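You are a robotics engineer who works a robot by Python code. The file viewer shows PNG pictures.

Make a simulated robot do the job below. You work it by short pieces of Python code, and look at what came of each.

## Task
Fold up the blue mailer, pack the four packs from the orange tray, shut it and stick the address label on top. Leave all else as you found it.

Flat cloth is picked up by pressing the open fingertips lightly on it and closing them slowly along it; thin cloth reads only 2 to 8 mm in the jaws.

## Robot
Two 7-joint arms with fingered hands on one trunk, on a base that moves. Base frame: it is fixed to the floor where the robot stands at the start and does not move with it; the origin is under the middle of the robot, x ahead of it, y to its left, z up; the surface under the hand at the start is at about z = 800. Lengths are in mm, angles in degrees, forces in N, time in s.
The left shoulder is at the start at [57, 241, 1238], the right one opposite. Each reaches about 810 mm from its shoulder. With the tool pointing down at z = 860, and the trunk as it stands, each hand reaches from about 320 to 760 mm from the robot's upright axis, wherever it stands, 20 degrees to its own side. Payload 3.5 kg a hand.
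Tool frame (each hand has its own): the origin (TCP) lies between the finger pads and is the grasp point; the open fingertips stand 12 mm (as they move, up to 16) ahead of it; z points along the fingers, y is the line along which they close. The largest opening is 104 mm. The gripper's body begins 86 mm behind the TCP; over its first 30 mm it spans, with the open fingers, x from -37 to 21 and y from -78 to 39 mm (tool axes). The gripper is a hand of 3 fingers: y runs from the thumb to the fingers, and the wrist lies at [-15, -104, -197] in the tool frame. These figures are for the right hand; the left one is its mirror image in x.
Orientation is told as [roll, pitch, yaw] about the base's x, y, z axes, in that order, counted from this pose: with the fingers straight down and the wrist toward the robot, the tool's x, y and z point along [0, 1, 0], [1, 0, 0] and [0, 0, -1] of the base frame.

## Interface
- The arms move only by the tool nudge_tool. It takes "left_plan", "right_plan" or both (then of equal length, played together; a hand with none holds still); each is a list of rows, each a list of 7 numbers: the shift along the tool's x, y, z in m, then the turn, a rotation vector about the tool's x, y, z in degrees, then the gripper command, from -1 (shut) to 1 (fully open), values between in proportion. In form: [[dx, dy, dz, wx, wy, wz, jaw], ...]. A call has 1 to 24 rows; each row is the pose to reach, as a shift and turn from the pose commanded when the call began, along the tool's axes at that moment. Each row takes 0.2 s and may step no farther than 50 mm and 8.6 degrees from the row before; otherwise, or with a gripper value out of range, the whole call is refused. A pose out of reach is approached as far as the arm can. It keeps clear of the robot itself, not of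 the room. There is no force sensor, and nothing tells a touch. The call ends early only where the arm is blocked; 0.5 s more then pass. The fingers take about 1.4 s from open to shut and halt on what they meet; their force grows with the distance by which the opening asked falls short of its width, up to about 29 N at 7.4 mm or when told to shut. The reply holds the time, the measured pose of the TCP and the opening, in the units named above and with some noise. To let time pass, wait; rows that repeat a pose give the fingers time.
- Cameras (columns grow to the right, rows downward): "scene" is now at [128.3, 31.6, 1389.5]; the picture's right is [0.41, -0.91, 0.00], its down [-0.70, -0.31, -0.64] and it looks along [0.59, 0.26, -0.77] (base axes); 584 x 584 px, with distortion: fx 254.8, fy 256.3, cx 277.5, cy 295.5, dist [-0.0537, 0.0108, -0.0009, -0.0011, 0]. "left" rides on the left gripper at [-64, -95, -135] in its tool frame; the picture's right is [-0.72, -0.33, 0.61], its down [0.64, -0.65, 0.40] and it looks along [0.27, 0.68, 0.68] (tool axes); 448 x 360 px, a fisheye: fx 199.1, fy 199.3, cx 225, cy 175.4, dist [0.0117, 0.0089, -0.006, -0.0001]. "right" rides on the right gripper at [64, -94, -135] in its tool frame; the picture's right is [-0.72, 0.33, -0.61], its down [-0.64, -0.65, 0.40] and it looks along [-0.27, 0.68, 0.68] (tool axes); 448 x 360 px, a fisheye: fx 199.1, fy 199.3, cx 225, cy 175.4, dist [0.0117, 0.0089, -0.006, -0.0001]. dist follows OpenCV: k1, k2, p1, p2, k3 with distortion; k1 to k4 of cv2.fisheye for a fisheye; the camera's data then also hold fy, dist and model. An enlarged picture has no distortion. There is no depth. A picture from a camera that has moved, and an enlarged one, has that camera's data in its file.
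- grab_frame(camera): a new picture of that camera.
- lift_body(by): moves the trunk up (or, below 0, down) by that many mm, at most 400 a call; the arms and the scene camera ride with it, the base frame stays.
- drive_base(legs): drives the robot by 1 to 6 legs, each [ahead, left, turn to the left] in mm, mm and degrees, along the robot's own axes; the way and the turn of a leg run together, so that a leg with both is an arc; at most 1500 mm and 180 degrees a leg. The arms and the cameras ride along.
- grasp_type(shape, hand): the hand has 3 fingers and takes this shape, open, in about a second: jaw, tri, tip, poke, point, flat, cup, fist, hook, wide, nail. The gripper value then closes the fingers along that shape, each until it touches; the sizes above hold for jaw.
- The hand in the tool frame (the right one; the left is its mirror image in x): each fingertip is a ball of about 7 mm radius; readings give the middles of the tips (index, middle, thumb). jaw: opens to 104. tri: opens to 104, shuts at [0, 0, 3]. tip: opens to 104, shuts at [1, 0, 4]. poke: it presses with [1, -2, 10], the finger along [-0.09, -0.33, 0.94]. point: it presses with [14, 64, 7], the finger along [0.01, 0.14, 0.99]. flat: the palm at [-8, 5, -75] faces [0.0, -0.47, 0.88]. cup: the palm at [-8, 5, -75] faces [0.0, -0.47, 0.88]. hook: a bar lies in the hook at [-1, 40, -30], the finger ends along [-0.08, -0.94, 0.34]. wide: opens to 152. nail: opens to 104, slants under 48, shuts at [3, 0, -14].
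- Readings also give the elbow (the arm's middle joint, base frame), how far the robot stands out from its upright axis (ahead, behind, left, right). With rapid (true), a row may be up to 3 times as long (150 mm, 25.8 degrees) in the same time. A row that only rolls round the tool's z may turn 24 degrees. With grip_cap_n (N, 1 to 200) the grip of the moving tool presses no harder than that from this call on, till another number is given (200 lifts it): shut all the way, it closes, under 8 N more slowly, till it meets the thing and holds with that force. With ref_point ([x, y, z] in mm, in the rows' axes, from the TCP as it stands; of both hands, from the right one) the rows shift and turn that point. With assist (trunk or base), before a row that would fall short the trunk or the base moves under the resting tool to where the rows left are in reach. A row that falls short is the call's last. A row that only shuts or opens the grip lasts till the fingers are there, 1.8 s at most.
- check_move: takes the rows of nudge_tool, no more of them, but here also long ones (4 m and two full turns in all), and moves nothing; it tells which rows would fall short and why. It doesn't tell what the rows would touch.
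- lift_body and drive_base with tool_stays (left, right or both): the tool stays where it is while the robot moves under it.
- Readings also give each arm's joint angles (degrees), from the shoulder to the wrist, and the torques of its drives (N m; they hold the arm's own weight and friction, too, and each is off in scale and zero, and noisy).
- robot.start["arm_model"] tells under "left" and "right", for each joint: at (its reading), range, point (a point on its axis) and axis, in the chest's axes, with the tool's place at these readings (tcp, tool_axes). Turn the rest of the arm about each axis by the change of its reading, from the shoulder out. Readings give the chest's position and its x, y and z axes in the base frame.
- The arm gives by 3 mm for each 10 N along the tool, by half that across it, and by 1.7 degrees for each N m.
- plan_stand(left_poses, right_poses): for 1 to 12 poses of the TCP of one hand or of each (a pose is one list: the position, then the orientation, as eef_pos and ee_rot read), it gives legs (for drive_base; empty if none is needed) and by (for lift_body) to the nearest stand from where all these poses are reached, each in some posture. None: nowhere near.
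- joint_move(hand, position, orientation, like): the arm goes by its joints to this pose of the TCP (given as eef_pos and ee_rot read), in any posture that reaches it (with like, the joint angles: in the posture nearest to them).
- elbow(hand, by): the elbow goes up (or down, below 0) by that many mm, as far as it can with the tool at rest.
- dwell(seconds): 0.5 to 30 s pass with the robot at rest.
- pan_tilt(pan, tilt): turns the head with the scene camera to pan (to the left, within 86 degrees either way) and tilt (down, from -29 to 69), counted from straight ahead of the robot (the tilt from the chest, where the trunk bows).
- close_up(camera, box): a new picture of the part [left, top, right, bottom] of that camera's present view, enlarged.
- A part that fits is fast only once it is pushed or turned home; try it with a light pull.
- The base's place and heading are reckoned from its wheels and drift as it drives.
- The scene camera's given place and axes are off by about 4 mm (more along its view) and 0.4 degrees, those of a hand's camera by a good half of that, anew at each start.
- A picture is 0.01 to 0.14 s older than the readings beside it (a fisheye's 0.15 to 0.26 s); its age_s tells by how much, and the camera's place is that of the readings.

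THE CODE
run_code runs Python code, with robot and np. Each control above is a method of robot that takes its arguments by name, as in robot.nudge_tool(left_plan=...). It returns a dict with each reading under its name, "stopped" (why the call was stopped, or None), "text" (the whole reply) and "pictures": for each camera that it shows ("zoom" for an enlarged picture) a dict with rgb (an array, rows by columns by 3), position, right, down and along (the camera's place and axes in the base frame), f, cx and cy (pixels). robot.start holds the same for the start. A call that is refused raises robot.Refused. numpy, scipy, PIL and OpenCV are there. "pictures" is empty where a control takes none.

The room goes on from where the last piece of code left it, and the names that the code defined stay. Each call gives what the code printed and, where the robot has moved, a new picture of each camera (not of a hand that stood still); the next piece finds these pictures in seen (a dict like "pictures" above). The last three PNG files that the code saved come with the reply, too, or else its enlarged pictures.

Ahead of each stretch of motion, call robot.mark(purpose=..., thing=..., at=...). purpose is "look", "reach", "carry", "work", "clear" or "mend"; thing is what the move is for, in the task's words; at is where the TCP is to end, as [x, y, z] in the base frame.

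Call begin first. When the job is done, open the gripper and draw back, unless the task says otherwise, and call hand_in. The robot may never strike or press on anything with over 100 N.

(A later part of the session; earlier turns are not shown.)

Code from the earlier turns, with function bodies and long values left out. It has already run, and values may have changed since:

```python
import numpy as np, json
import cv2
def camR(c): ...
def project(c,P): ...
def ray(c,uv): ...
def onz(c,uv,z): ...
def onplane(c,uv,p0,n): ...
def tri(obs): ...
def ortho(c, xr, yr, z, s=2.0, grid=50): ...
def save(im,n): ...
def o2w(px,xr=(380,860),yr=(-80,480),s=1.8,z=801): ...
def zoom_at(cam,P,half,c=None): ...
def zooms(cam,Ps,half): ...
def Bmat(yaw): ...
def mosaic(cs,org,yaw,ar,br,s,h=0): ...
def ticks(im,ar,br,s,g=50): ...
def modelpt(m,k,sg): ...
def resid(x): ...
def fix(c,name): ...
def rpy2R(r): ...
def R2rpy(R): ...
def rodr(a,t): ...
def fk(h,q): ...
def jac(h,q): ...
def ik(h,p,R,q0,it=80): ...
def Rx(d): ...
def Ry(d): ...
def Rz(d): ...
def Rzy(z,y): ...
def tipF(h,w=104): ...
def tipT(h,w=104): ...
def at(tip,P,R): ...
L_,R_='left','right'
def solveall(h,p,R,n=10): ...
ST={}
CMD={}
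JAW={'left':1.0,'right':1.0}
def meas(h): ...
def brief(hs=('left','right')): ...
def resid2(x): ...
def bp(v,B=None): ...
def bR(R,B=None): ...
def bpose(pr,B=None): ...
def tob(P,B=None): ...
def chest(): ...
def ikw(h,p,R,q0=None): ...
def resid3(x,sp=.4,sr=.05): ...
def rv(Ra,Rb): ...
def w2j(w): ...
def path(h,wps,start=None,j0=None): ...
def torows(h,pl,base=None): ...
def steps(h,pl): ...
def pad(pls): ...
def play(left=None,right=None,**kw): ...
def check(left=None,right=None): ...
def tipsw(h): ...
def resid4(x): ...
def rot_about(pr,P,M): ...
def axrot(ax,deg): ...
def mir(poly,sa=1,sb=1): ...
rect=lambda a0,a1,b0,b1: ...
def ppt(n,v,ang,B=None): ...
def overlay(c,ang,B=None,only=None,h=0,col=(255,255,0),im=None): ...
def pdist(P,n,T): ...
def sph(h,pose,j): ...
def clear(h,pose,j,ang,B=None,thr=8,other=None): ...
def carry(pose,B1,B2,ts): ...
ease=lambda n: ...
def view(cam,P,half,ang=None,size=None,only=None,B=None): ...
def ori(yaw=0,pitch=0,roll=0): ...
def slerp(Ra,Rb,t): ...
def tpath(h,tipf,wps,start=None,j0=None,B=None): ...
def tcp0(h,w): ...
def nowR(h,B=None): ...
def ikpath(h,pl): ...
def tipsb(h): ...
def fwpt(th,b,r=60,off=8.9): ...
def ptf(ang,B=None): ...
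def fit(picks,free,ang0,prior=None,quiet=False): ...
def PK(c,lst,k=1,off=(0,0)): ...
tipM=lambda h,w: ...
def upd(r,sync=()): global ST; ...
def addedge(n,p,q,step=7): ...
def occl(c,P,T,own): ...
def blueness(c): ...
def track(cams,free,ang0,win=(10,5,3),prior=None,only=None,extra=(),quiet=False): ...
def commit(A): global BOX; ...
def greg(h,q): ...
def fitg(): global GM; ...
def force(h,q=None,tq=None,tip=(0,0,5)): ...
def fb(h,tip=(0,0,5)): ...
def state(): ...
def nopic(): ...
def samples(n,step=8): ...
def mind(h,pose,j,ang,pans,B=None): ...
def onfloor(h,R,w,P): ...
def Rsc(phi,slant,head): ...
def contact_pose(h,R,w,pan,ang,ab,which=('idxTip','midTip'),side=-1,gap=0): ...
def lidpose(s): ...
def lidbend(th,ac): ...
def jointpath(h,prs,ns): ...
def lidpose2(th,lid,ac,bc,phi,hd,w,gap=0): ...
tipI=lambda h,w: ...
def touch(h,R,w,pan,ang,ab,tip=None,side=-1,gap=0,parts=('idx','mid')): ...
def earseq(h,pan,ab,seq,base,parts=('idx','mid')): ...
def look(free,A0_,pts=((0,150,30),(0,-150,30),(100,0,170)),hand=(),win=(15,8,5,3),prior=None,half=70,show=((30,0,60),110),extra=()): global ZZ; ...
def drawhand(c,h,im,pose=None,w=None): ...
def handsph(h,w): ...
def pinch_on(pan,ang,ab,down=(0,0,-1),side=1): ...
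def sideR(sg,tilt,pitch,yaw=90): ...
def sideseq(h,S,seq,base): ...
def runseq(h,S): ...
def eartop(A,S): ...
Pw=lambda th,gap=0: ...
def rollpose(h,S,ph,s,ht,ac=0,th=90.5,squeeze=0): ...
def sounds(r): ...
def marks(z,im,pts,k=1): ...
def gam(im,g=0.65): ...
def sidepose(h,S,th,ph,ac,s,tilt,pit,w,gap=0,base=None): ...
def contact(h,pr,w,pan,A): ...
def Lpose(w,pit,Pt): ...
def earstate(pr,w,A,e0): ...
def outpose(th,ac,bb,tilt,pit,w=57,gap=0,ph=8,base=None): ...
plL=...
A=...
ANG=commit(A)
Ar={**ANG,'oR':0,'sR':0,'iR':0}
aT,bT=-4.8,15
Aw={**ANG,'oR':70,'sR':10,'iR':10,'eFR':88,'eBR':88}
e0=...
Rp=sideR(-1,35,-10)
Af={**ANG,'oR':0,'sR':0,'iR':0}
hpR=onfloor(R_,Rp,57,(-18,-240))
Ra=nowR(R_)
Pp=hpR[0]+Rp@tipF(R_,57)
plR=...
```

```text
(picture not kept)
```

```python
plR=tpath(R_,tipF,[([-94,-238,-8],slerp(Ra,Rp,.15),57,2),([-90,-242,50],slerp(Ra,Rp,.6),57,3),(Pp+[-14,-2,46],slerp(Ra,Rp,.9),57,2),(Pp+[0,0,8],Rp,57,2),(Pp+[0,0,-8],Rp,57,2)])
RL=ori(-90,8)
c0=tob(CMD[L_][0]); Ral=nowR(L_)
# left: unload the thumb with the jaw unchanged, then open fully
up=tpath(L_,tcp0,[(c0+[-1,2,19],slerp(Ral,RL,.5),None,2)])
op=tpath(L_,tcp0,[(Lpose(104,8,(aT,-50,15))[0],RL,104,3)],start=up[-1][:2],j0=up[-1][2])
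plL=[(*CMD[L_],JAW[L_])]*6+up+op
for i,(p,R,j) in enumerate(plL[6:]): print(i,clear(L_,(p,R),j,ANG,None,8,plR[6+i]),end='')
robot.mark(purpose="mend",thing="right ears of the blue mailer",at=bp(Lpose(104,8,(aT,bT,0))[0]).tolist())
r=play(plL,plR); state(); print(ST['left_fingertips'],ST['right_fingertips'])
A=look(['da','db','dyaw','front','back','eFR','eBR','oR','sR','roll'],{**ANG,'oR':0,'sR':0,'iR':0},pts=((0,100,30),(0,-170,30),(80,0,190)),hand=[('left',(-10,-130,30),55),('right',(0,-140,30),55)],show=((0,-130,30),50),win=(12,8,5,3),prior={'sR':5,'oR':5,'roll':1})
```

```text
0 ['base:thTip -1', 'table:thTip 2']1 []2 []3 ['base:thTip 8']4 ['base:thTip 7']left tcp [  -3.4 -109.9   26.1] err [ 1.4 -1.2  0.8] w 98.9 F [ 0.6 -1.2 -2.2] tips [[-9, -169, 32], [8, -169, 30], [-2, -51, 16]] q [60, 11, -77, 66, 94, -50, -58]
right tcp [ -17.4 -273.6   18.8] err [1.2 0.8 8.5] w 55.5 F [  4.7   2.9 -23.5] tips [[-15, -241, 9], [-2, -238, 18], [-19, -310, 21]] q [37, 62, -70, 116, 27, -33, -22]
t 199.5 None
[[-6.0, 58.8, 2.7], [11.0, 59.1, 3.9], [1.3, -59.6, 2.4]] [[4.6, 33.4, 4.3], [-11.3, 36.5, 3.9], [-0.6, -36.1, 2.8]]
{'da': '4.0±0.4', 'db': '-6.9±0.3', 'dyaw': '-0.0±0.1', 'front': '83.8±0.3', 'back': '85.2±0.1', 'eFR': '77.1±0.7', 'eBR': '74.6±0.6', 'oR': '-0.6±0.7', 'sR': '1.5±1.3', 'roll': '-0.1±0.1'} [(36, 0.69), (72, 0.25), (69, 0.14), (19, 0.5), (23, 0.23)]
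at 200 s; pictures: scene, right, left, a.png
```

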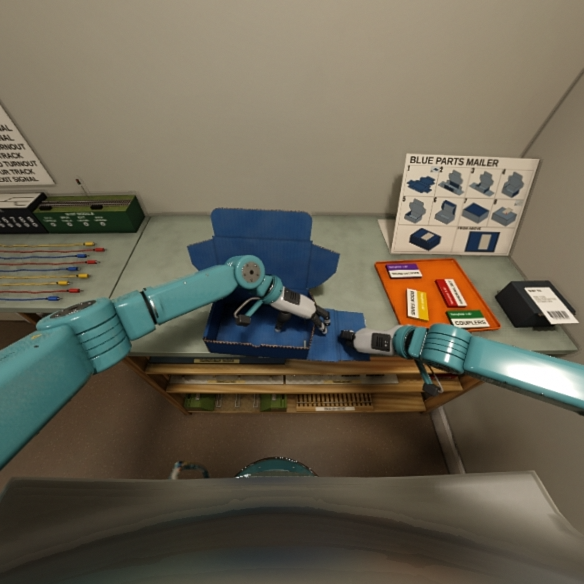

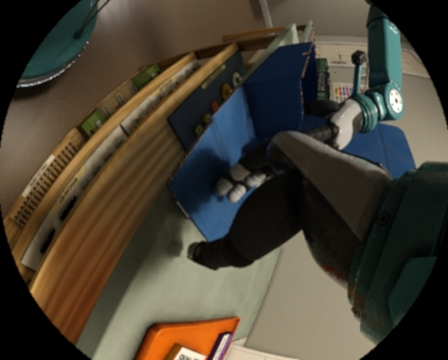

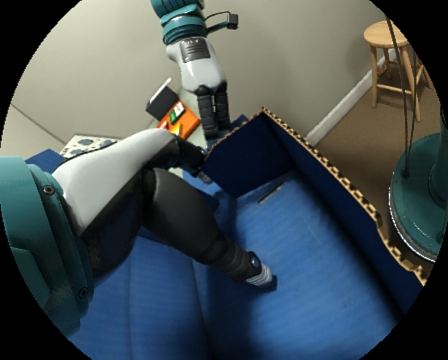

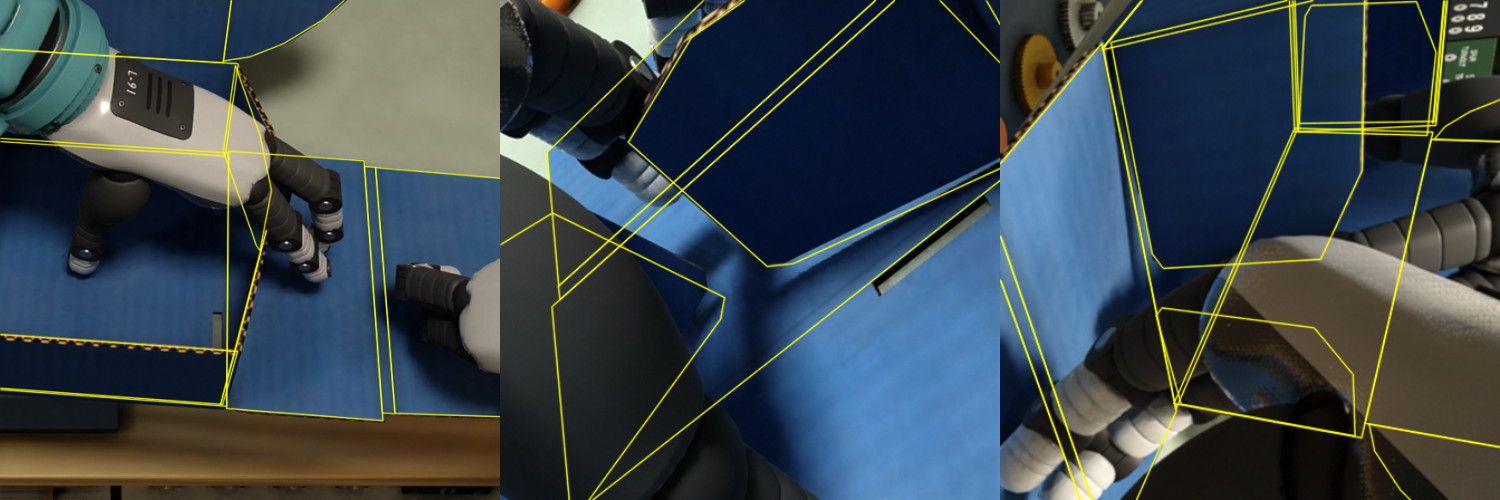

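```python
A['iR']=A['sR']=0; A['oR']=0; A.pop('roll'); ANG=commit(A); print([tob(t).round(1) for t in tipsw(L_)])
z1,a=view('scene',bp([-5,-140,50]),26,None,800); z2,b=view('right',bp([0,-145,45]),48,None,800)
def drawsph(z,im,h,w,k):
    p,R=meas(h); im=gam(im,.6)
    for nm,c,r in handsph(h,w):
        if nm[:3] in('idx','mid'):
            P=p+R@c; u,v=project(z,P)*k; d=(P-z['position'])@np.array(z['along']); cv2.circle(im,(int(u),int(v)),int(r*z['f']/d*k),(255,60,60) if nm[0]=='i' else (60,255,60),1)
    return im
save(np.hstack([drawsph(z1,a,L_,104,800/584),drawsph(z2,b,L_,104,800/448)]),'a.png')
```

```text
BOX [589.5 286.9 802.7] -8.67 edge a -72.0
[array([ -13.3, -161.6,   31.5]), array([   3.7, -162. ,   30.3]), array([ -6.4, -44.3,  15.5])]
at 200 s; pictures: a.png
```

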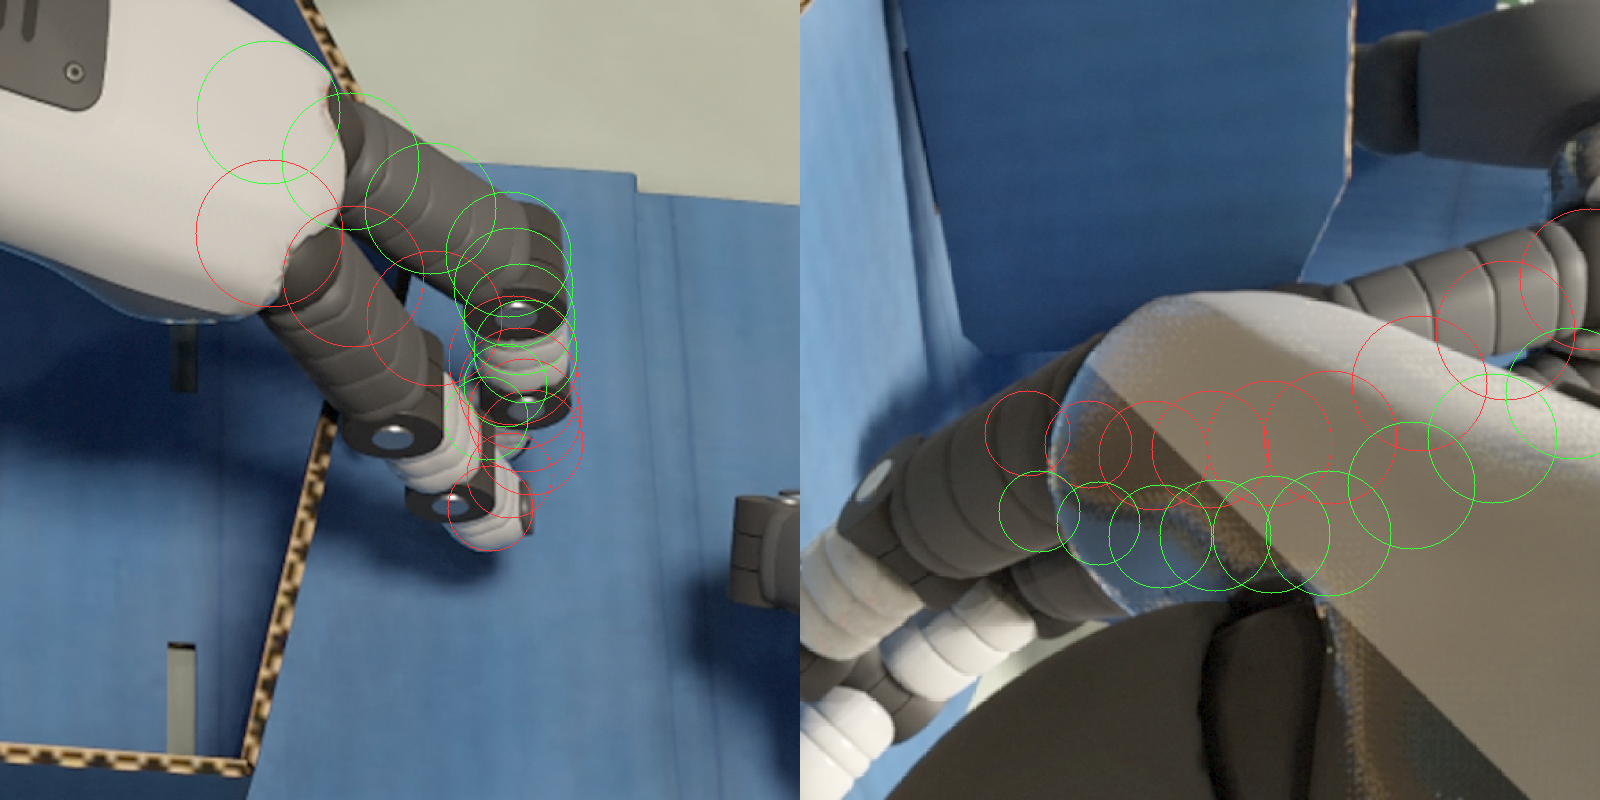

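```python
def handsph(h,w):
    s=1 if h==R_ else -1; f=w/104; out=[]; g=max(0,(f-.55)/.45)
    def cap(nm,a,b,ra,rb,n):
        for t in np.linspace(0,1,n): p=(1-t)*np.array(a,float)+t*np.array(b,float); out.append((nm,p*[s,1,1],(1-t)*ra+t*rb))
    for nm,x,xm in (('idx',6,7),('mid',-11,-15)):
        k=g if nm=='idx' else 0
        tip=(x,7+52*f,3.5); dip=(x,21+44*f-12*k,-11-6*f+2*k); pip=((x+xm)/2,38+24*f-16*k,-34-8*f+4*k); mcp=(xm,26,-78)
        cap(nm+'Tip',tip,tip,7,7,1); cap(nm,np.array(tip)*.5+np.array(dip)*.5,dip,7,8.5,2); cap(nm,dip,pip,8.5,10,4); cap(nm,pip,mcp,10,11,4)
    tip=(0,-8-52*f,2); ip=(-1,-19-38*f,-18); cap('thTip',tip,tip,7.5,7.5,1); cap('th',np.array(tip)*.5+np.array(ip)*.5,ip,8,10,2); cap('th',ip,(-5,-45,-95),10,18,7)
    cap('palm',(2,15,-90),(0,-40,-120),18,22,4); cap('palm',(-16,15,-90),(-16,-40,-120),18,22,4)
    cap('wrist',(-15,-62,-141),(-15,-104,-197),35,52,3); cap('cam',(66,-100,-141),(20,-75,-150),20,12,4)
    return out
Ar={**ANG,'eFR':63,'eBR':68}
pm=(tob(meas(L_)[0]),nowR(L_)); print(earstate(pm,104,Ar,Ar))
for aT in (-7,-5,-3,-1):
  e0=dict(Ar); o=[]
  for bt,ht in [(b,14) for b in range(-45,16,5)]+[(15,7.5),(18,7.5)]:
    pr=Lpose(104,8,(aT,bt,ht)); e0=earstate(pr,104,Ar,e0)
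    if bt in(-30,0,10,15,18): o.append((bt,round(e0['eFR']),round(e0['eBR'])))
  print(aT,o)
print(tob(CMD[L_][0]+CMD[L_][1]@tipT(L_,104)))
nopic()
```

```text
{'eFR': 76.0, 'eFRby': 'idx 0', 'eBR': 68, 'eBRby': 'mid 10'}
-7 [(-30, 90, 68), (0, 113, 68), (10, 120, 68), (15, 122, 68), (15, 124, 68), (18, 125, 68)]
-5 [(-30, 90, 71), (0, 112, 98), (10, 118, 106), (15, 120, 109), (15, 122, 110), (18, 122, 112)]
-3 [(-30, 89, 74), (0, 111, 99), (10, 116, 106), (15, 118, 110), (15, 120, 112), (18, 120, 114)]
-1 [(-30, 63, 74), (0, 63, 100), (10, 63, 108), (15, 63, 111), (15, 63, 112), (18, 63, 114)]
[ -8.8405666  -43.09990887  15.        ]
at 200 s; pictures: n.png
```

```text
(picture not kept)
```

```python
aT=-5.6
plL=tpath(L_,tipT,[([aT,-37,14],RL,104,1),([aT,8,13],RL,104,4),([aT,14,8],RL,104,1),([aT,16,-2.5],ori(-90,9),104,2)])
r=play(plL,None); state(); print(fb(L_,tipT(L_,104)),ST['left_fingertips'])
A=look(['da','db','dyaw','front','back','eFR','eBR'],{**ANG,'eFR':118,'eBR':110},pts=((0,100,30),(0,-170,30),(80,0,190)),hand=[('left',(-10,-100,30),55),('right',(0,-110,30),55)],show=((0,-110,30),50),win=(12,8,5,3))
```

```text
left tcp [ -4.5 -45.1  16.4] err [ 1.1 -2.6  7.6] w 96.3 F [  0.2   0.8 -14.3] tips [[-11, -103, 22], [7, -104, 21], [-6, 14, 6]] q [59, 18, -75, 67, 98, -52, -65]
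right tcp [ -20.9 -269.    21.7] err [ 1.7 -1.6 11.4] w 56.5 F [  3.7   5.8 -25.8] tips [[-20, -235, 9], [-6, -234, 21], [-22, -305, 24]] q [37, 62, -70, 116, 27, -33, -22]
t 201.6 None
[  0.3   3.4 -15.6] [[-6.4, 58.1, 3.0], [11.0, 59.1, 3.9], [-1.6, -59.9, 1.6]]
{'da': '-0.4±0.3', 'db': '0.4±0.2', 'dyaw': '0.0±0.1', 'front': '84.0±0.3', 'back': '85.2±0.1', 'eFR': '119.4±0.4', 'eBR': '109.1±0.4'} [(35, 0.49), (92, 0.24), (84, 0.14), (29, 0.53), (27, 0.85)]
at 206 s; pictures: scene, left, a.png
```

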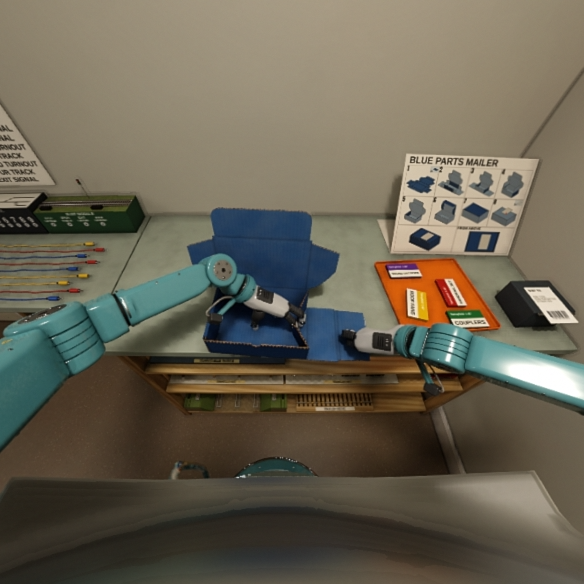

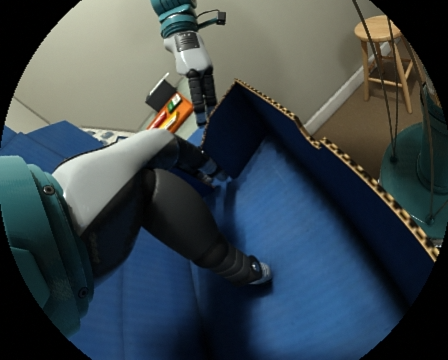

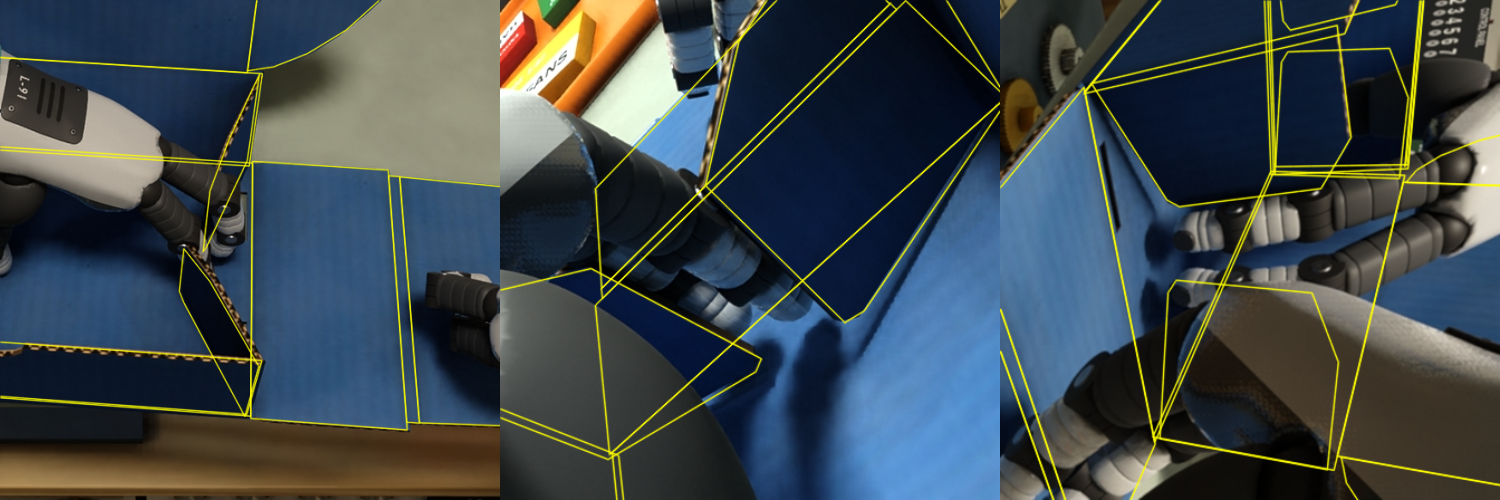

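```python
ANG=commit(A)
SQ=[(0,0,-67,40,56,-3,6,3),(11,8,-67,40,56,-2,0,3),(28,22,-57,42,52,8,0,3),(45,35,-48,45,44,15,0,2),(62,42,-42,46,34,21,0,3)]
S2=[]
for th,ph,ac,s,tilt,pit,gap,n in SQ:
    pr,A_=sidepose(R_,'R',th,ph,ac,s,tilt,pit,57,gap); S2.append((pr,57,n,A_))
    print(th,ph,(pr[0]+pr[1]@tipF(R_,57)).round(),contact(R_,pr,57,'iR',A_),clear(R_,bpose(pr),w2j(57),A_,None,14,(*meas(L_),1)),[c for c in clear(L_,meas(L_),1,A_,None,25) if c[:2] in('oR','sR','iR')])
Ra=nowR(R_); Pn=tob(CMD[R_][0]+CMD[R_][1]@tipF(R_,57)); Rs0=S2[0][0][1]; P0=S2[0][0][0]+Rs0@tipF(R_,57)
pl1=tpath(R_,tipF,[(Pn+[-10,-1,26],slerp(Ra,Rs0,.15),57,2),([-88,P0[1],26],slerp(Ra,Rs0,.6),57,3),([-100,P0[1],-16],Rs0,57,2),([-88,P0[1],P0[2]],Rs0,57,2),(P0,Rs0,57,2)])
for i,(p,R,j) in enumerate(pl1): print(i,clear(R_,(p,R),j,ANG,None,10),end='')
pl2=tpath(R_,tipF,[(pr[0]+pr[1]@tipF(R_,w),pr[1],w,n) for pr,w,n,A_ in S2[1:]],start=pl1[-1][:2],j0=pl1[-1][2])
print([[c for c in clear(R_,(p,R),j,ANG,None,10) if 'table' in c] for p,R,j in pl2])
check(None,pl1+pl2); nopic()
```

```text
BOX [589.2 287.3 802.7] -8.62 edge a -71.6
0 0 [ -67. -242.  -35.] ('mid', [-83.0, -229.0, -13.0]) ['iR:mid 6', 'table:midTip 1'] ['oR:idxTip 19']
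11 8 [ -67. -247.    2.] ('mid', [-77.0, -238.0, -10.0]) ['iR:mid 0', 'table:midTip 7'] ['oR:idxTip 19']
28 22 [ -57. -244.   50.] ('mid', [-79.0, -261.0, -8.0]) ['iR:mid 0'] ['oR:idxTip 19']
45 35 [ -48. -204.   99.] ('mid', [-66.0, -279.0, -11.0]) ['iR:mid 0'] ['oR:idxTip 19']
62 42 [ -42. -154.  119.] ('idx', [-60.0, -260.0, -11.0]) ['iR:idx -0'] ['oR:midTip 16']
0 ['iR:idxTip 9']1 []2 []3 []4 []5 []6 []7 []8 []9 []10 ['iR:mid 6', 'table:midTip 1'][['table:midTip 2'], ['table:midTip 2'], ['table:midTip 7'], [], [], [], [], [], [], [], []]
right steps [32.4  5.3] 22
every row is in reach
right fingertips at the last pose, as now bent (base frame): [[518.0, 142.0, 918.0], [533.0, 140.0, 927.0], [527.0, 73.0, 900.0]]
at 208 s; pictures: scene, n.png
```

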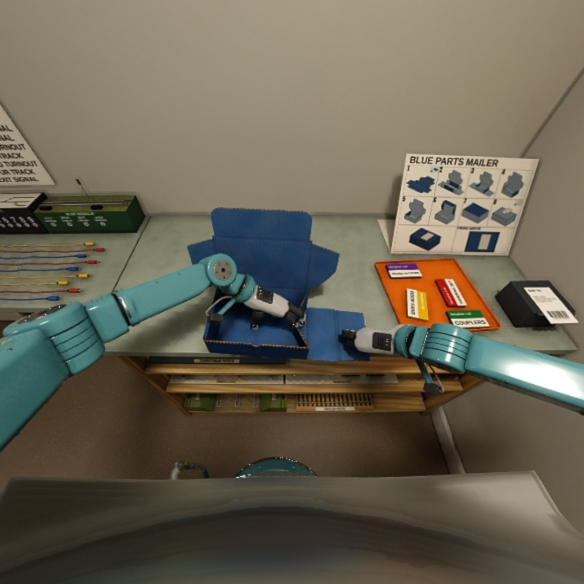

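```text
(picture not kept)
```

```python
SQ=[(0,0,-70,38,58,-3,6,3),(11,8,-69,36,58,-2,0,3),(28,20,-58,34,54,8,0,3),(45,30,-48,36,44,17,0,2),(64,38,-42,42,34,22,0,3)]
S2=[]
for th,ph,ac,s,tilt,pit,gap,n in SQ:
    pr,A_=sidepose(R_,'R',th,ph,ac,s,tilt,pit,57,gap); S2.append((pr,57,n,A_))
    print(th,ph,(pr[0]+pr[1]@tipF(R_,57)).round(),contact(R_,pr,57,'iR',A_),clear(R_,bpose(pr),w2j(57),A_,None,14,(*meas(L_),1)))
Rs0=S2[0][0][1]; P0=S2[0][0][0]+Rs0@tipF(R_,57)
pl1=tpath(R_,tipF,[(Pn+[-10,-1,26],slerp(Ra,Rs0,.15),57,2),([-88,P0[1],26],slerp(Ra,Rs0,.6),57,3),([-100,P0[1],-16],Rs0,57,2),([-88,P0[1],P0[2]],Rs0,57,2),(P0,Rs0,57,2)])
pl2=tpath(R_,tipF,[(pr[0]+pr[1]@tipF(R_,w),pr[1],w,n) for pr,w,n,A_ in S2[1:]],start=pl1[-1][:2],j0=pl1[-1][2])
p,R=CMD[L_]; plL=path(L_,[(p+[0,0,-3],R,None,2)])
robot.mark(purpose="work",thing="right side wall of the blue mailer",at=bp([0,-113,30]).tolist())
r=play(plL,pl1+pl2); state(); print(fb(L_,tipT(L_,104)))
A=look(['da','db','dyaw','front','back','eFR','eBR','oR','sR'],{**ANG,'oR':64,'sR':19,'iR':19},pts=((0,100,30),(0,-150,70),(80,0,190)),hand=[('left',(0,-130,70),80)],show=((0,-120,60),70),win=(20,12,6,3))
```

```text
0 0 [ -70. -240.  -31.] ('mid', [-80.0, -229.0, -15.0]) ['iR:mid 6', 'table:midTip 4']
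11 8 [ -69. -242.    3.] ('mid', [-79.0, -234.0, -7.0]) ['iR:mid 0', 'table:midTip 10']
28 20 [ -58. -238.   43.] ('mid', [-75.0, -248.0, -11.0]) ['iR:mid 0']
45 30 [ -48. -209.   87.] ('mid', [-71.0, -275.0, -13.0]) ['iR:mid 0']
64 38 [ -42. -154.  116.] ('idx', [-60.0, -256.0, -11.0]) ['iR:idx -0']
left tcp [ -2.3 -43.2  16.4] err [ 2.9 -0.4 10.6] w 92.1 F [  6.1  -5.6 -21.8] tips [[-7, -93, 17], [8, -102, 20], [-3, 14, 9]] q [60, 18, -76, 67, 97, -52, -63]
right tcp [ -38.6 -187.3  108. ] err [-0.2  1.3  1.3] w 56.9 F [ 2.2  4.3 -3.5] tips [[-49, -152, 112], [-35, -152, 123], [-29, -220, 95]] q [58, 66, -87, 116, -52, 12, 70]
t 213.7 None
[  6.2  -2.1 -23.5]
{'da': '0.2±0.3', 'db': '-0.1±0.3', 'dyaw': '-0.0±0.1', 'front': '84.1±0.3', 'back': '85.2±0.1', 'eFR': '116.5±0.8', 'eBR': '110.7±0.5', 'oR': '63.9±0.5', 'sR': '12.1±7.2'} [(32, 0.44), (68, 0.36), (79, 0.15), (46, 0.71)]
at 217 s; pictures: scene, right, a.png
```

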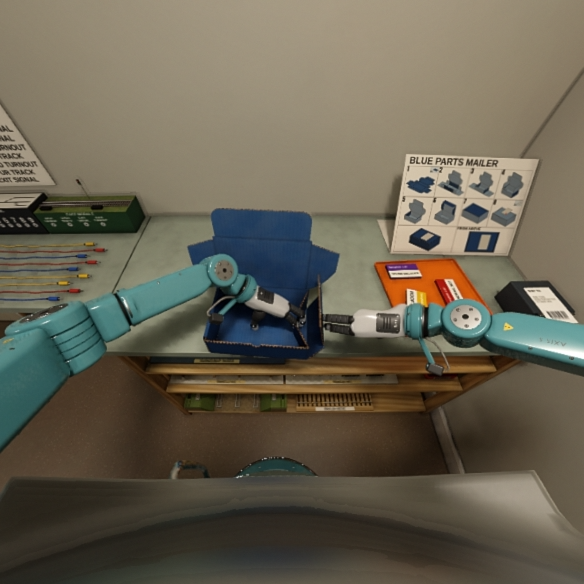

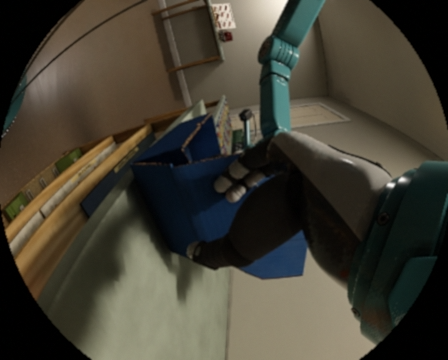

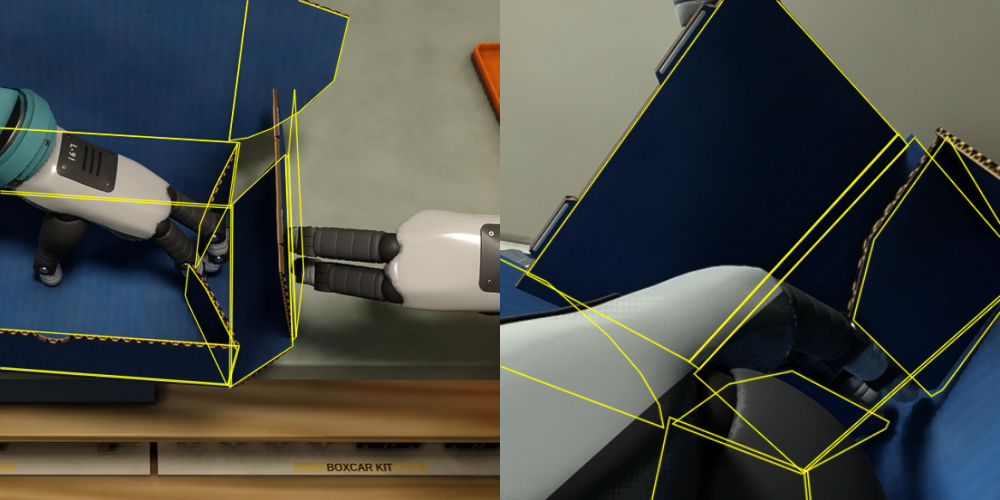

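```python
ANG=commit(A); ANG['sR']=ANG['iR']=22
Pt=tob(CMD[L_][0]+CMD[L_][1]@tipT(L_,104)); print(Pt)
plL=tpath(L_,tipT,[(Pt+[0,1,0],ori(-90,33),104,4)])
robot.mark(purpose="clear",thing="right ears of the blue mailer",at=plL[-1][0].tolist())
r=play(plL,None); state(); print(fb(L_,tipT(L_,104)),ST['left_fingertips'])
A=look(['da','db','dyaw','front','back','eFR','eBR','oR','iR'],{**ANG,'eFR':87,'eBR':87},pts=((0,100,30),(0,-150,70),(80,0,190)),hand=[('left',(0,-130,70),80)],show=((0,-60,60),90),win=(20,12,6,3))
```

```text
BOX [589.3 287.2 802.7] -8.63 edge a -71.7
[-5.31765786 15.75079574 -5.5       ]
left tcp [ -2.9 -26.9  38.6] err [ 2.4  5.2 10. ] w 91.1 F [  5.2 -11.8 -22. ] tips [[-9, -79, 66], [8, -79, 66], [-4, 20, 9]] q [49, 20, -58, 60, 118, -60, -92]
right tcp [ -37.4 -186.8  108.6] err [1.2 1.7 1.9] w 57.0 F [ 1.6  3.7 -4. ] tips [[-48, -151, 113], [-34, -151, 123], [-28, -219, 96]] q [58, 66, -87, 116, -52, 12, 70]
t 218.8 None
[  6.   -9.5 -26.5] [[-6.1, 58.8, 2.7], [10.9, 58.7, 3.3], [-1.0, -55.0, 1.1]]
{'da': '0.3±0.4', 'db': '-0.6±0.3', 'dyaw': '0.1±0.1', 'front': '84.0±0.3', 'back': '85.2±0.1', 'eFR': '84.9±1.7', 'eBR': '83.8±1.4', 'oR': '65.5±0.6', 'iR': '14.0±5.8'} [(41, 0.46), (54, 0.4), (74, 0.23), (57, 0.35)]
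at 222 s; pictures: scene, left, a.png
```

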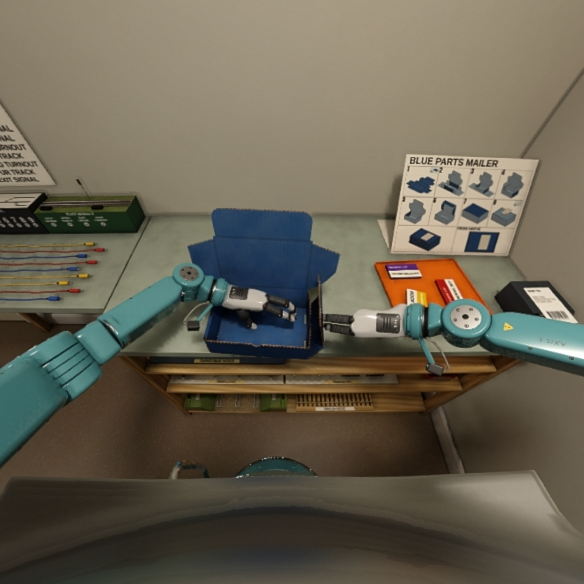

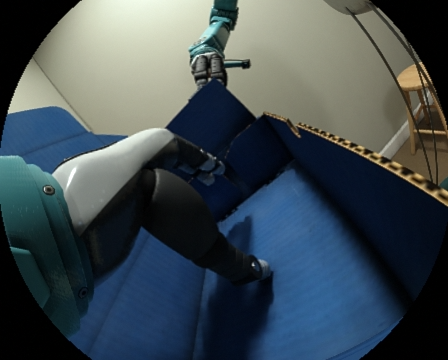

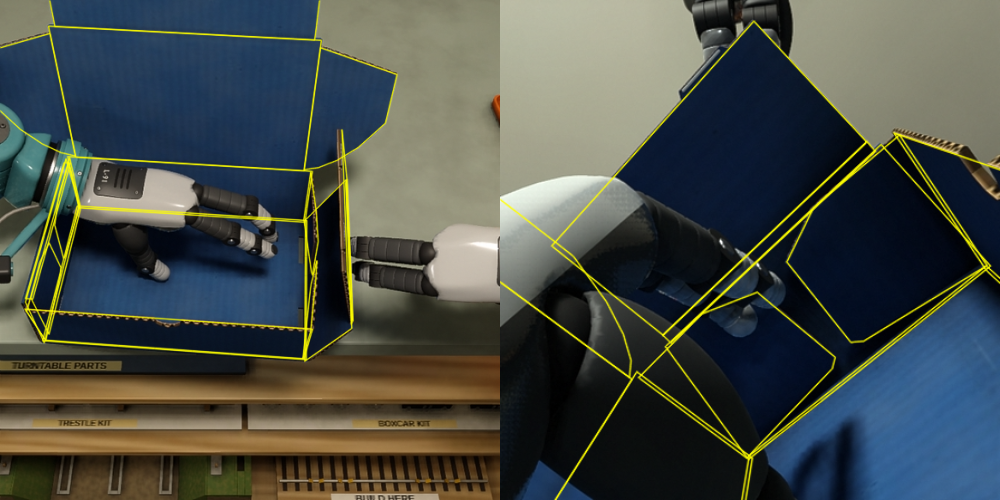

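```python
A['iR']=A['sR']=(A['sR']+A['iR'])/2; ANG=commit(A)
Pt=tob(CMD[L_][0]+CMD[L_][1]@tipT(L_,104)); print(Pt)
def fixthumb(wps,ws):
    pl=tpath(L_,tipT,[(P,R,104,n) for P,R,n in wps],j0=1.0); return [(p,R,w2j(w)) for (p,R,j),w in zip(pl,ws)]
plL=fixthumb([(Pt+[0,2,0.5],ori(-68,24),4)],[104,96,88,80])
for i,(p,R,j) in enumerate(plL): print(i,[c for c in clear(L_,(p,R),1,ANG,None,14) if c[:4] not in('base','tabl')],end='')
r=play(plL,None); state(); print(fb(L_,tipT(L_,104)),ST['left_fingertips'])
A=look(['da','db','dyaw','front','back','oR'],ANG,pts=((0,100,30),(0,-150,70),(80,0,190)),show=((0,-60,60),90),win=(20,12,6,3))
```

```text
BOX [589.5 286.6 802.7] -8.52 edge a -72.0
[-5.57289005 17.33243678 -5.5       ]
0 ['front:cam 4', 'eFL:cam 6', 'oL:cam 2', 'sL:cam 2', 'iL:cam 4']1 ['front:cam 9', 'eFL:cam 12', 'oL:cam 11', 'sL:cam 10', 'iL:cam 11']2 []3 []left tcp [ 19.2 -28.   31.6] err [ 4.7  2.3 10.6] w 85.8 F [  7.4  -9.9 -23.6] tips [[31, -71, 44], [46, -66, 46], [-1, 16, 9]] q [51, 29, -72, 80, 98, -29, -54]
right tcp [ -38.1 -186.7  108.4] err [1.2 1.1 1.7] w 57.0 F [ 2.   4.3 -3.8] tips [[-48, -151, 113], [-34, -151, 123], [-29, -219, 95]] q [59, 66, -88, 116, -52, 12, 71]
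t 225.8 None
[  5.   -6.1 -25.2] [[-5.4, 45.1, 5.1], [10.6, 47.6, 4.0], [-2.1, -53.7, 2.5]]
{'da': '0.3±0.7', 'db': '1.6±0.4', 'dyaw': '-0.5±0.2', 'front': '83.6±0.5', 'back': '85.1±0.2', 'oR': '64.8±0.7'} [(28, 0.61), (74, 0.64), (89, 0.54)]
at 226 s; pictures: scene, left, a.png
```

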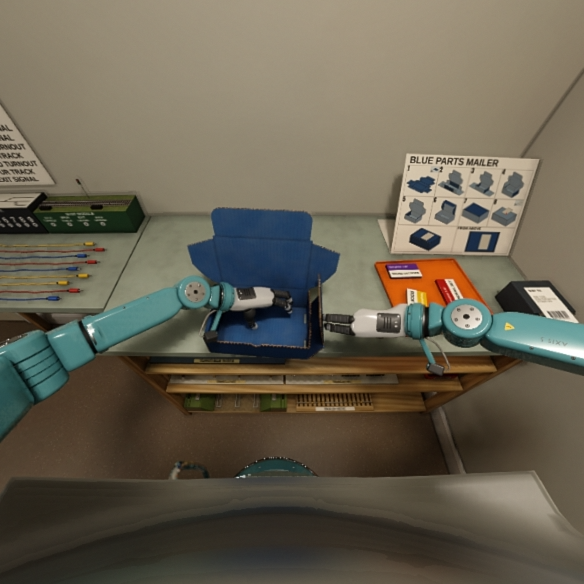

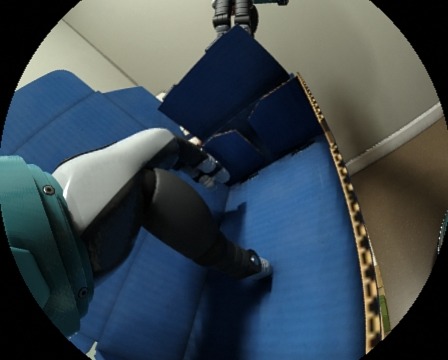

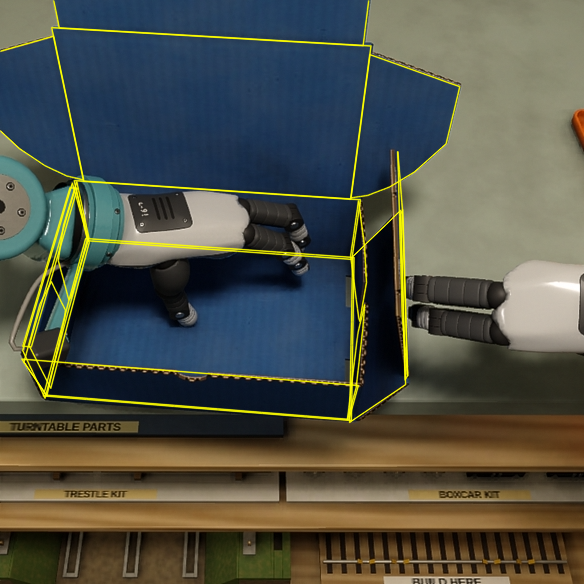

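```python
ANG=commit(A)
Pt=tob(CMD[L_][0]+CMD[L_][1]@tipT(L_,104)); print(Pt,[tob(t).round() for t in tipsw(L_)])
plL=fixthumb([(Pt+[-3,3,1.5],ori(-34,30),6)],[69,58,47,36,25,14])
real=lambda p:p+bR(np.eye(3))@[4,2,9]
for i,(p,R,j) in enumerate(plL): print(i,[c for c in clear(L_,(real(p),R),j,ANG,None,14) if c[:4] not in('base','tabl')],end='')
print()
SQ=[(78,48,-36,46,26,22,0,2),(88,60,-24,48,14,22,0,2),(91,78,-12,49,5,22,0,2),(91,98,-3,50,0,20,0,2)]
S2=[]
for th,ph,ac,s,tilt,pit,gap,n in SQ:
    pr,A_=sidepose(R_,'R',th,ph,ac,s,tilt,pit,57,gap,{**ANG,'eFR':90,'eBR':90}); S2.append((pr,57,n,A_))
    Lh=(real(plL[-1][0]),plL[-1][1],plL[-1][2])
    print(th,ph,(pr[0]+pr[1]@tipF(R_,57)).round(),(pr[0]+pr[1]@tipT(R_,57)).round(),contact(R_,pr,57,'iR',A_),clear(R_,bpose(pr),w2j(57),A_,None,14,Lh),[c for c in clear(L_,Lh[:2],Lh[2],A_,None,25) if c[:2] in('oR','sR','iR')])
check(plL,None); nopic()
```

```text
BOX [590.  288.1 802.7] -9.03 edge a -72.4
[-5.99497339 17.64674679 -5.        ] [array([ 31., -72.,  44.]), array([ 47., -67.,  46.]), array([-2., 15.,  9.])]
0 []1 []2 []3 ['back:mid 14']4 ['back:mid 13', 'lid:mid 14']5 ['back:mid 14', 'lid:mid 13']
78 48 [ -36. -116.  123.] [ -27. -182.   99.] ('idxTip', [-44.0, -245.0, -10.0]) ['iR:idxTip 0'] []
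88 60 [-24. -84. 114.] [ -20. -151.   89.] ('idxTip', [-32.0, -249.0, -10.0]) ['iR:idxTip 0'] []
91 78 [-12. -68.  98.] [ -12. -135.   72.] ('idxTip', [-20.0, -251.0, -10.0]) ['eFR:thTip 11', 'oR:thTip 8', 'sR:thTip 9', 'iR:idxTip -0'] ['iR:idx 12']
91 98 [ -3. -63.  79.] [  -6. -130.   56.] ('idxTip', [-12.0, -252.0, -10.0]) ['eFR:thTip 5', 'eBR:thTip 11', 'oR:thTip 4', 'sR:th 12', 'iR:idxTip 0'] ['iR:idx 12']
left steps [5.4 5.7] 6
every row is in reach
left fingertips at the last pose, as now bent (base frame): [[648.0, 242.0, 850.0], [661.0, 253.0, 852.0], [587.0, 304.0, 802.0]]
at 226 s; pictures: scene, n.png
```

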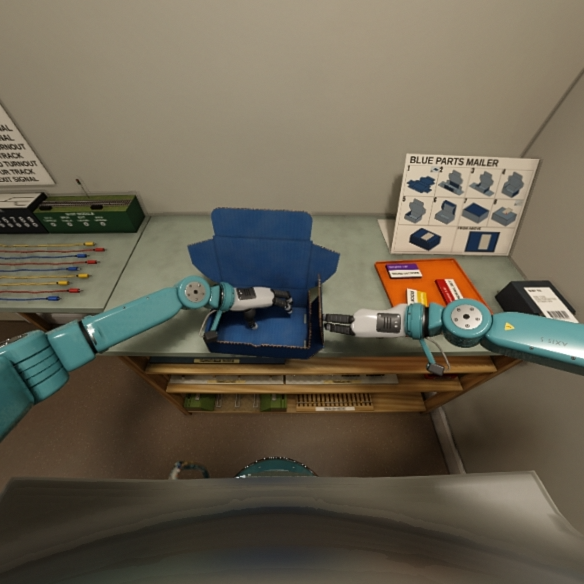

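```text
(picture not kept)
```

```python
plR=[(*CMD[R_],JAW[R_])]*4+runseq(R_,S2[:3])
robot.mark(purpose="work",thing="right side wall of the blue mailer",at=bp([0,-113,30]).tolist())
r=play(plL,plR); state(); print(fb(L_,tipT(L_,104)),ST['left_fingertips'])
A=look(['da','db','dyaw','front','back','oR','sR','iR'],{**ANG,'oR':88,'sR':40,'iR':40,'eFR':90,'eBR':90},pts=((0,100,30),(0,-110,70),(80,0,190)),hand=[('left',(0,-100,70),70),('right',(0,-110,60),90)],show=((0,-90,60),60),win=(15,10,6,3),prior={'sR':8,'iR':8})
```

```text
left tcp [33.1 -9.7 29.5] err [ 0.2 -2.   1.5] w 13.4 F [-1.   1.1  0.6] tips [[42, -23, 34], [51, -8, 33], [24, -3, 20]] q [20, 20, -41, 95, 23, -25, 2]
right tcp [ -13.4 -103.    89.1] err [ 0.2 -1.   1.4] w 57.2 F [ 1.   1.1 -0.7] tips [[-20, -69, 98], [-4, -69, 101], [-12, -135, 73]] q [75, 44, -100, 95, -44, 24, 98]
t 229.1 None
[ 0.1  0.5 -0.2] [[-5.7, 15.0, 3.9], [10.9, 13.7, 4.0], [0.1, -14.8, 2.8]]
{'da': '32.3±0.7', 'db': '87.7±1.0', 'dyaw': '-13.3±0.2', 'front': '84.4±0.5', 'back': '84.3±0.2', 'oR': '43.1±1.0', 'sR': '40.9±5.7', 'iR': '40.2±5.9'} [(33, 0.3), (20, 0.34), (38, 0.11), (6, 1.4), (2, 1.23)]
at 229 s; pictures: scene, right, left, a.png
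```

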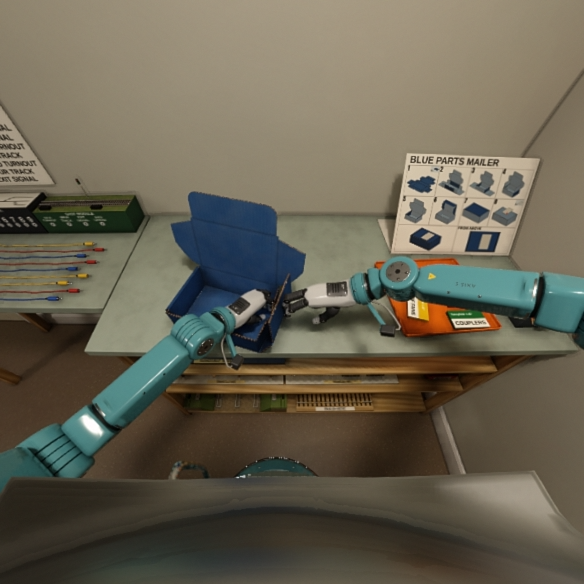

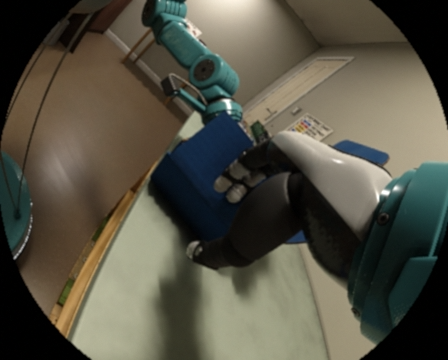

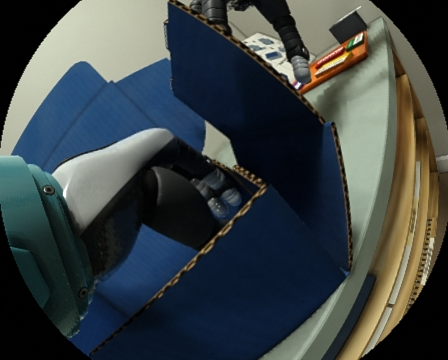

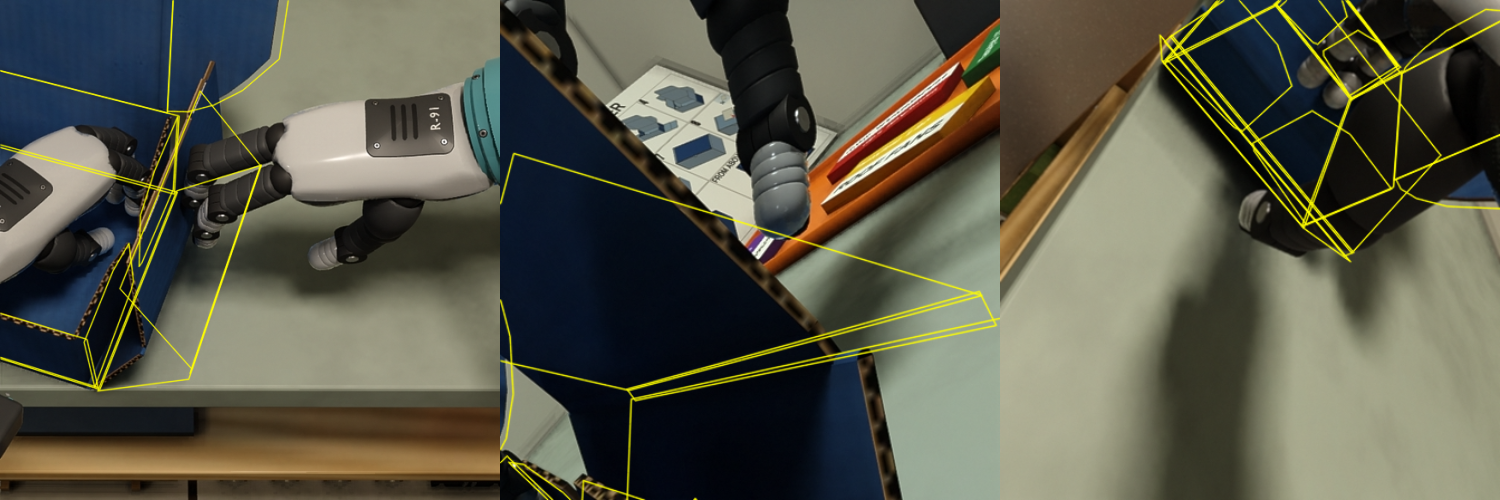

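```python
A['oR']=68; A['sR']=A['iR']=20; A['eFR']=A['eBR']=85; ANG=commit(A)
A=look(['da','db','dyaw','front','back','oR','sR','iR','eFR','eBR','tilt','roll'],ANG,pts=((0,100,30),(0,-130,70),(80,0,190)),hand=[('left',(-30,-130,70),100),('right',(-20,-140,60),100)],show=((0,-60,60),90),win=(25,15,8,5,3),prior={'sR':10,'iR':10,'tilt':2,'roll':2})
state()
```

```text
BOX [635.7 369.6 802.7] -22.35 edge a -111.7
{'da': '0.7±0.3', 'db': '6.1±0.2', 'dyaw': '-0.9±0.1', 'front': '84.5±0.3', 'back': '84.3±0.1', 'oR': '62.2±0.5', 'sR': '28.3±6.6', 'iR': '5.9±6.5', 'eFR': '84.0±0.8', 'eBR': '80.5±1.0', 'tilt': '0.3±0.2', 'roll': '-0.2±0.1'} [(44, 0.49), (70, 0.35), (109, 0.33), (45, 0.55), (22, 0.67)]
left tcp [ 23.2 -94.5  29.5] err [ 0.7 -1.9  1.5] w 13.4 F [-1.3  0.9  0.6] tips [[35, -105, 34], [40, -89, 33], [13, -90, 20]] q [20, 20, -41, 95, 23, -25, 2]
right tcp [  -0.6 -196.1   89.1] err [ 0.4 -0.9  1.4] w 57.2 F [ 0.7  1.2 -0.7] tips [[-15, -164, 98], [1, -161, 101], [9, -227, 73]] q [75, 44, -100, 95, -44, 24, 98]
t 229.1 None
at 229 s; pictures: a.png
```

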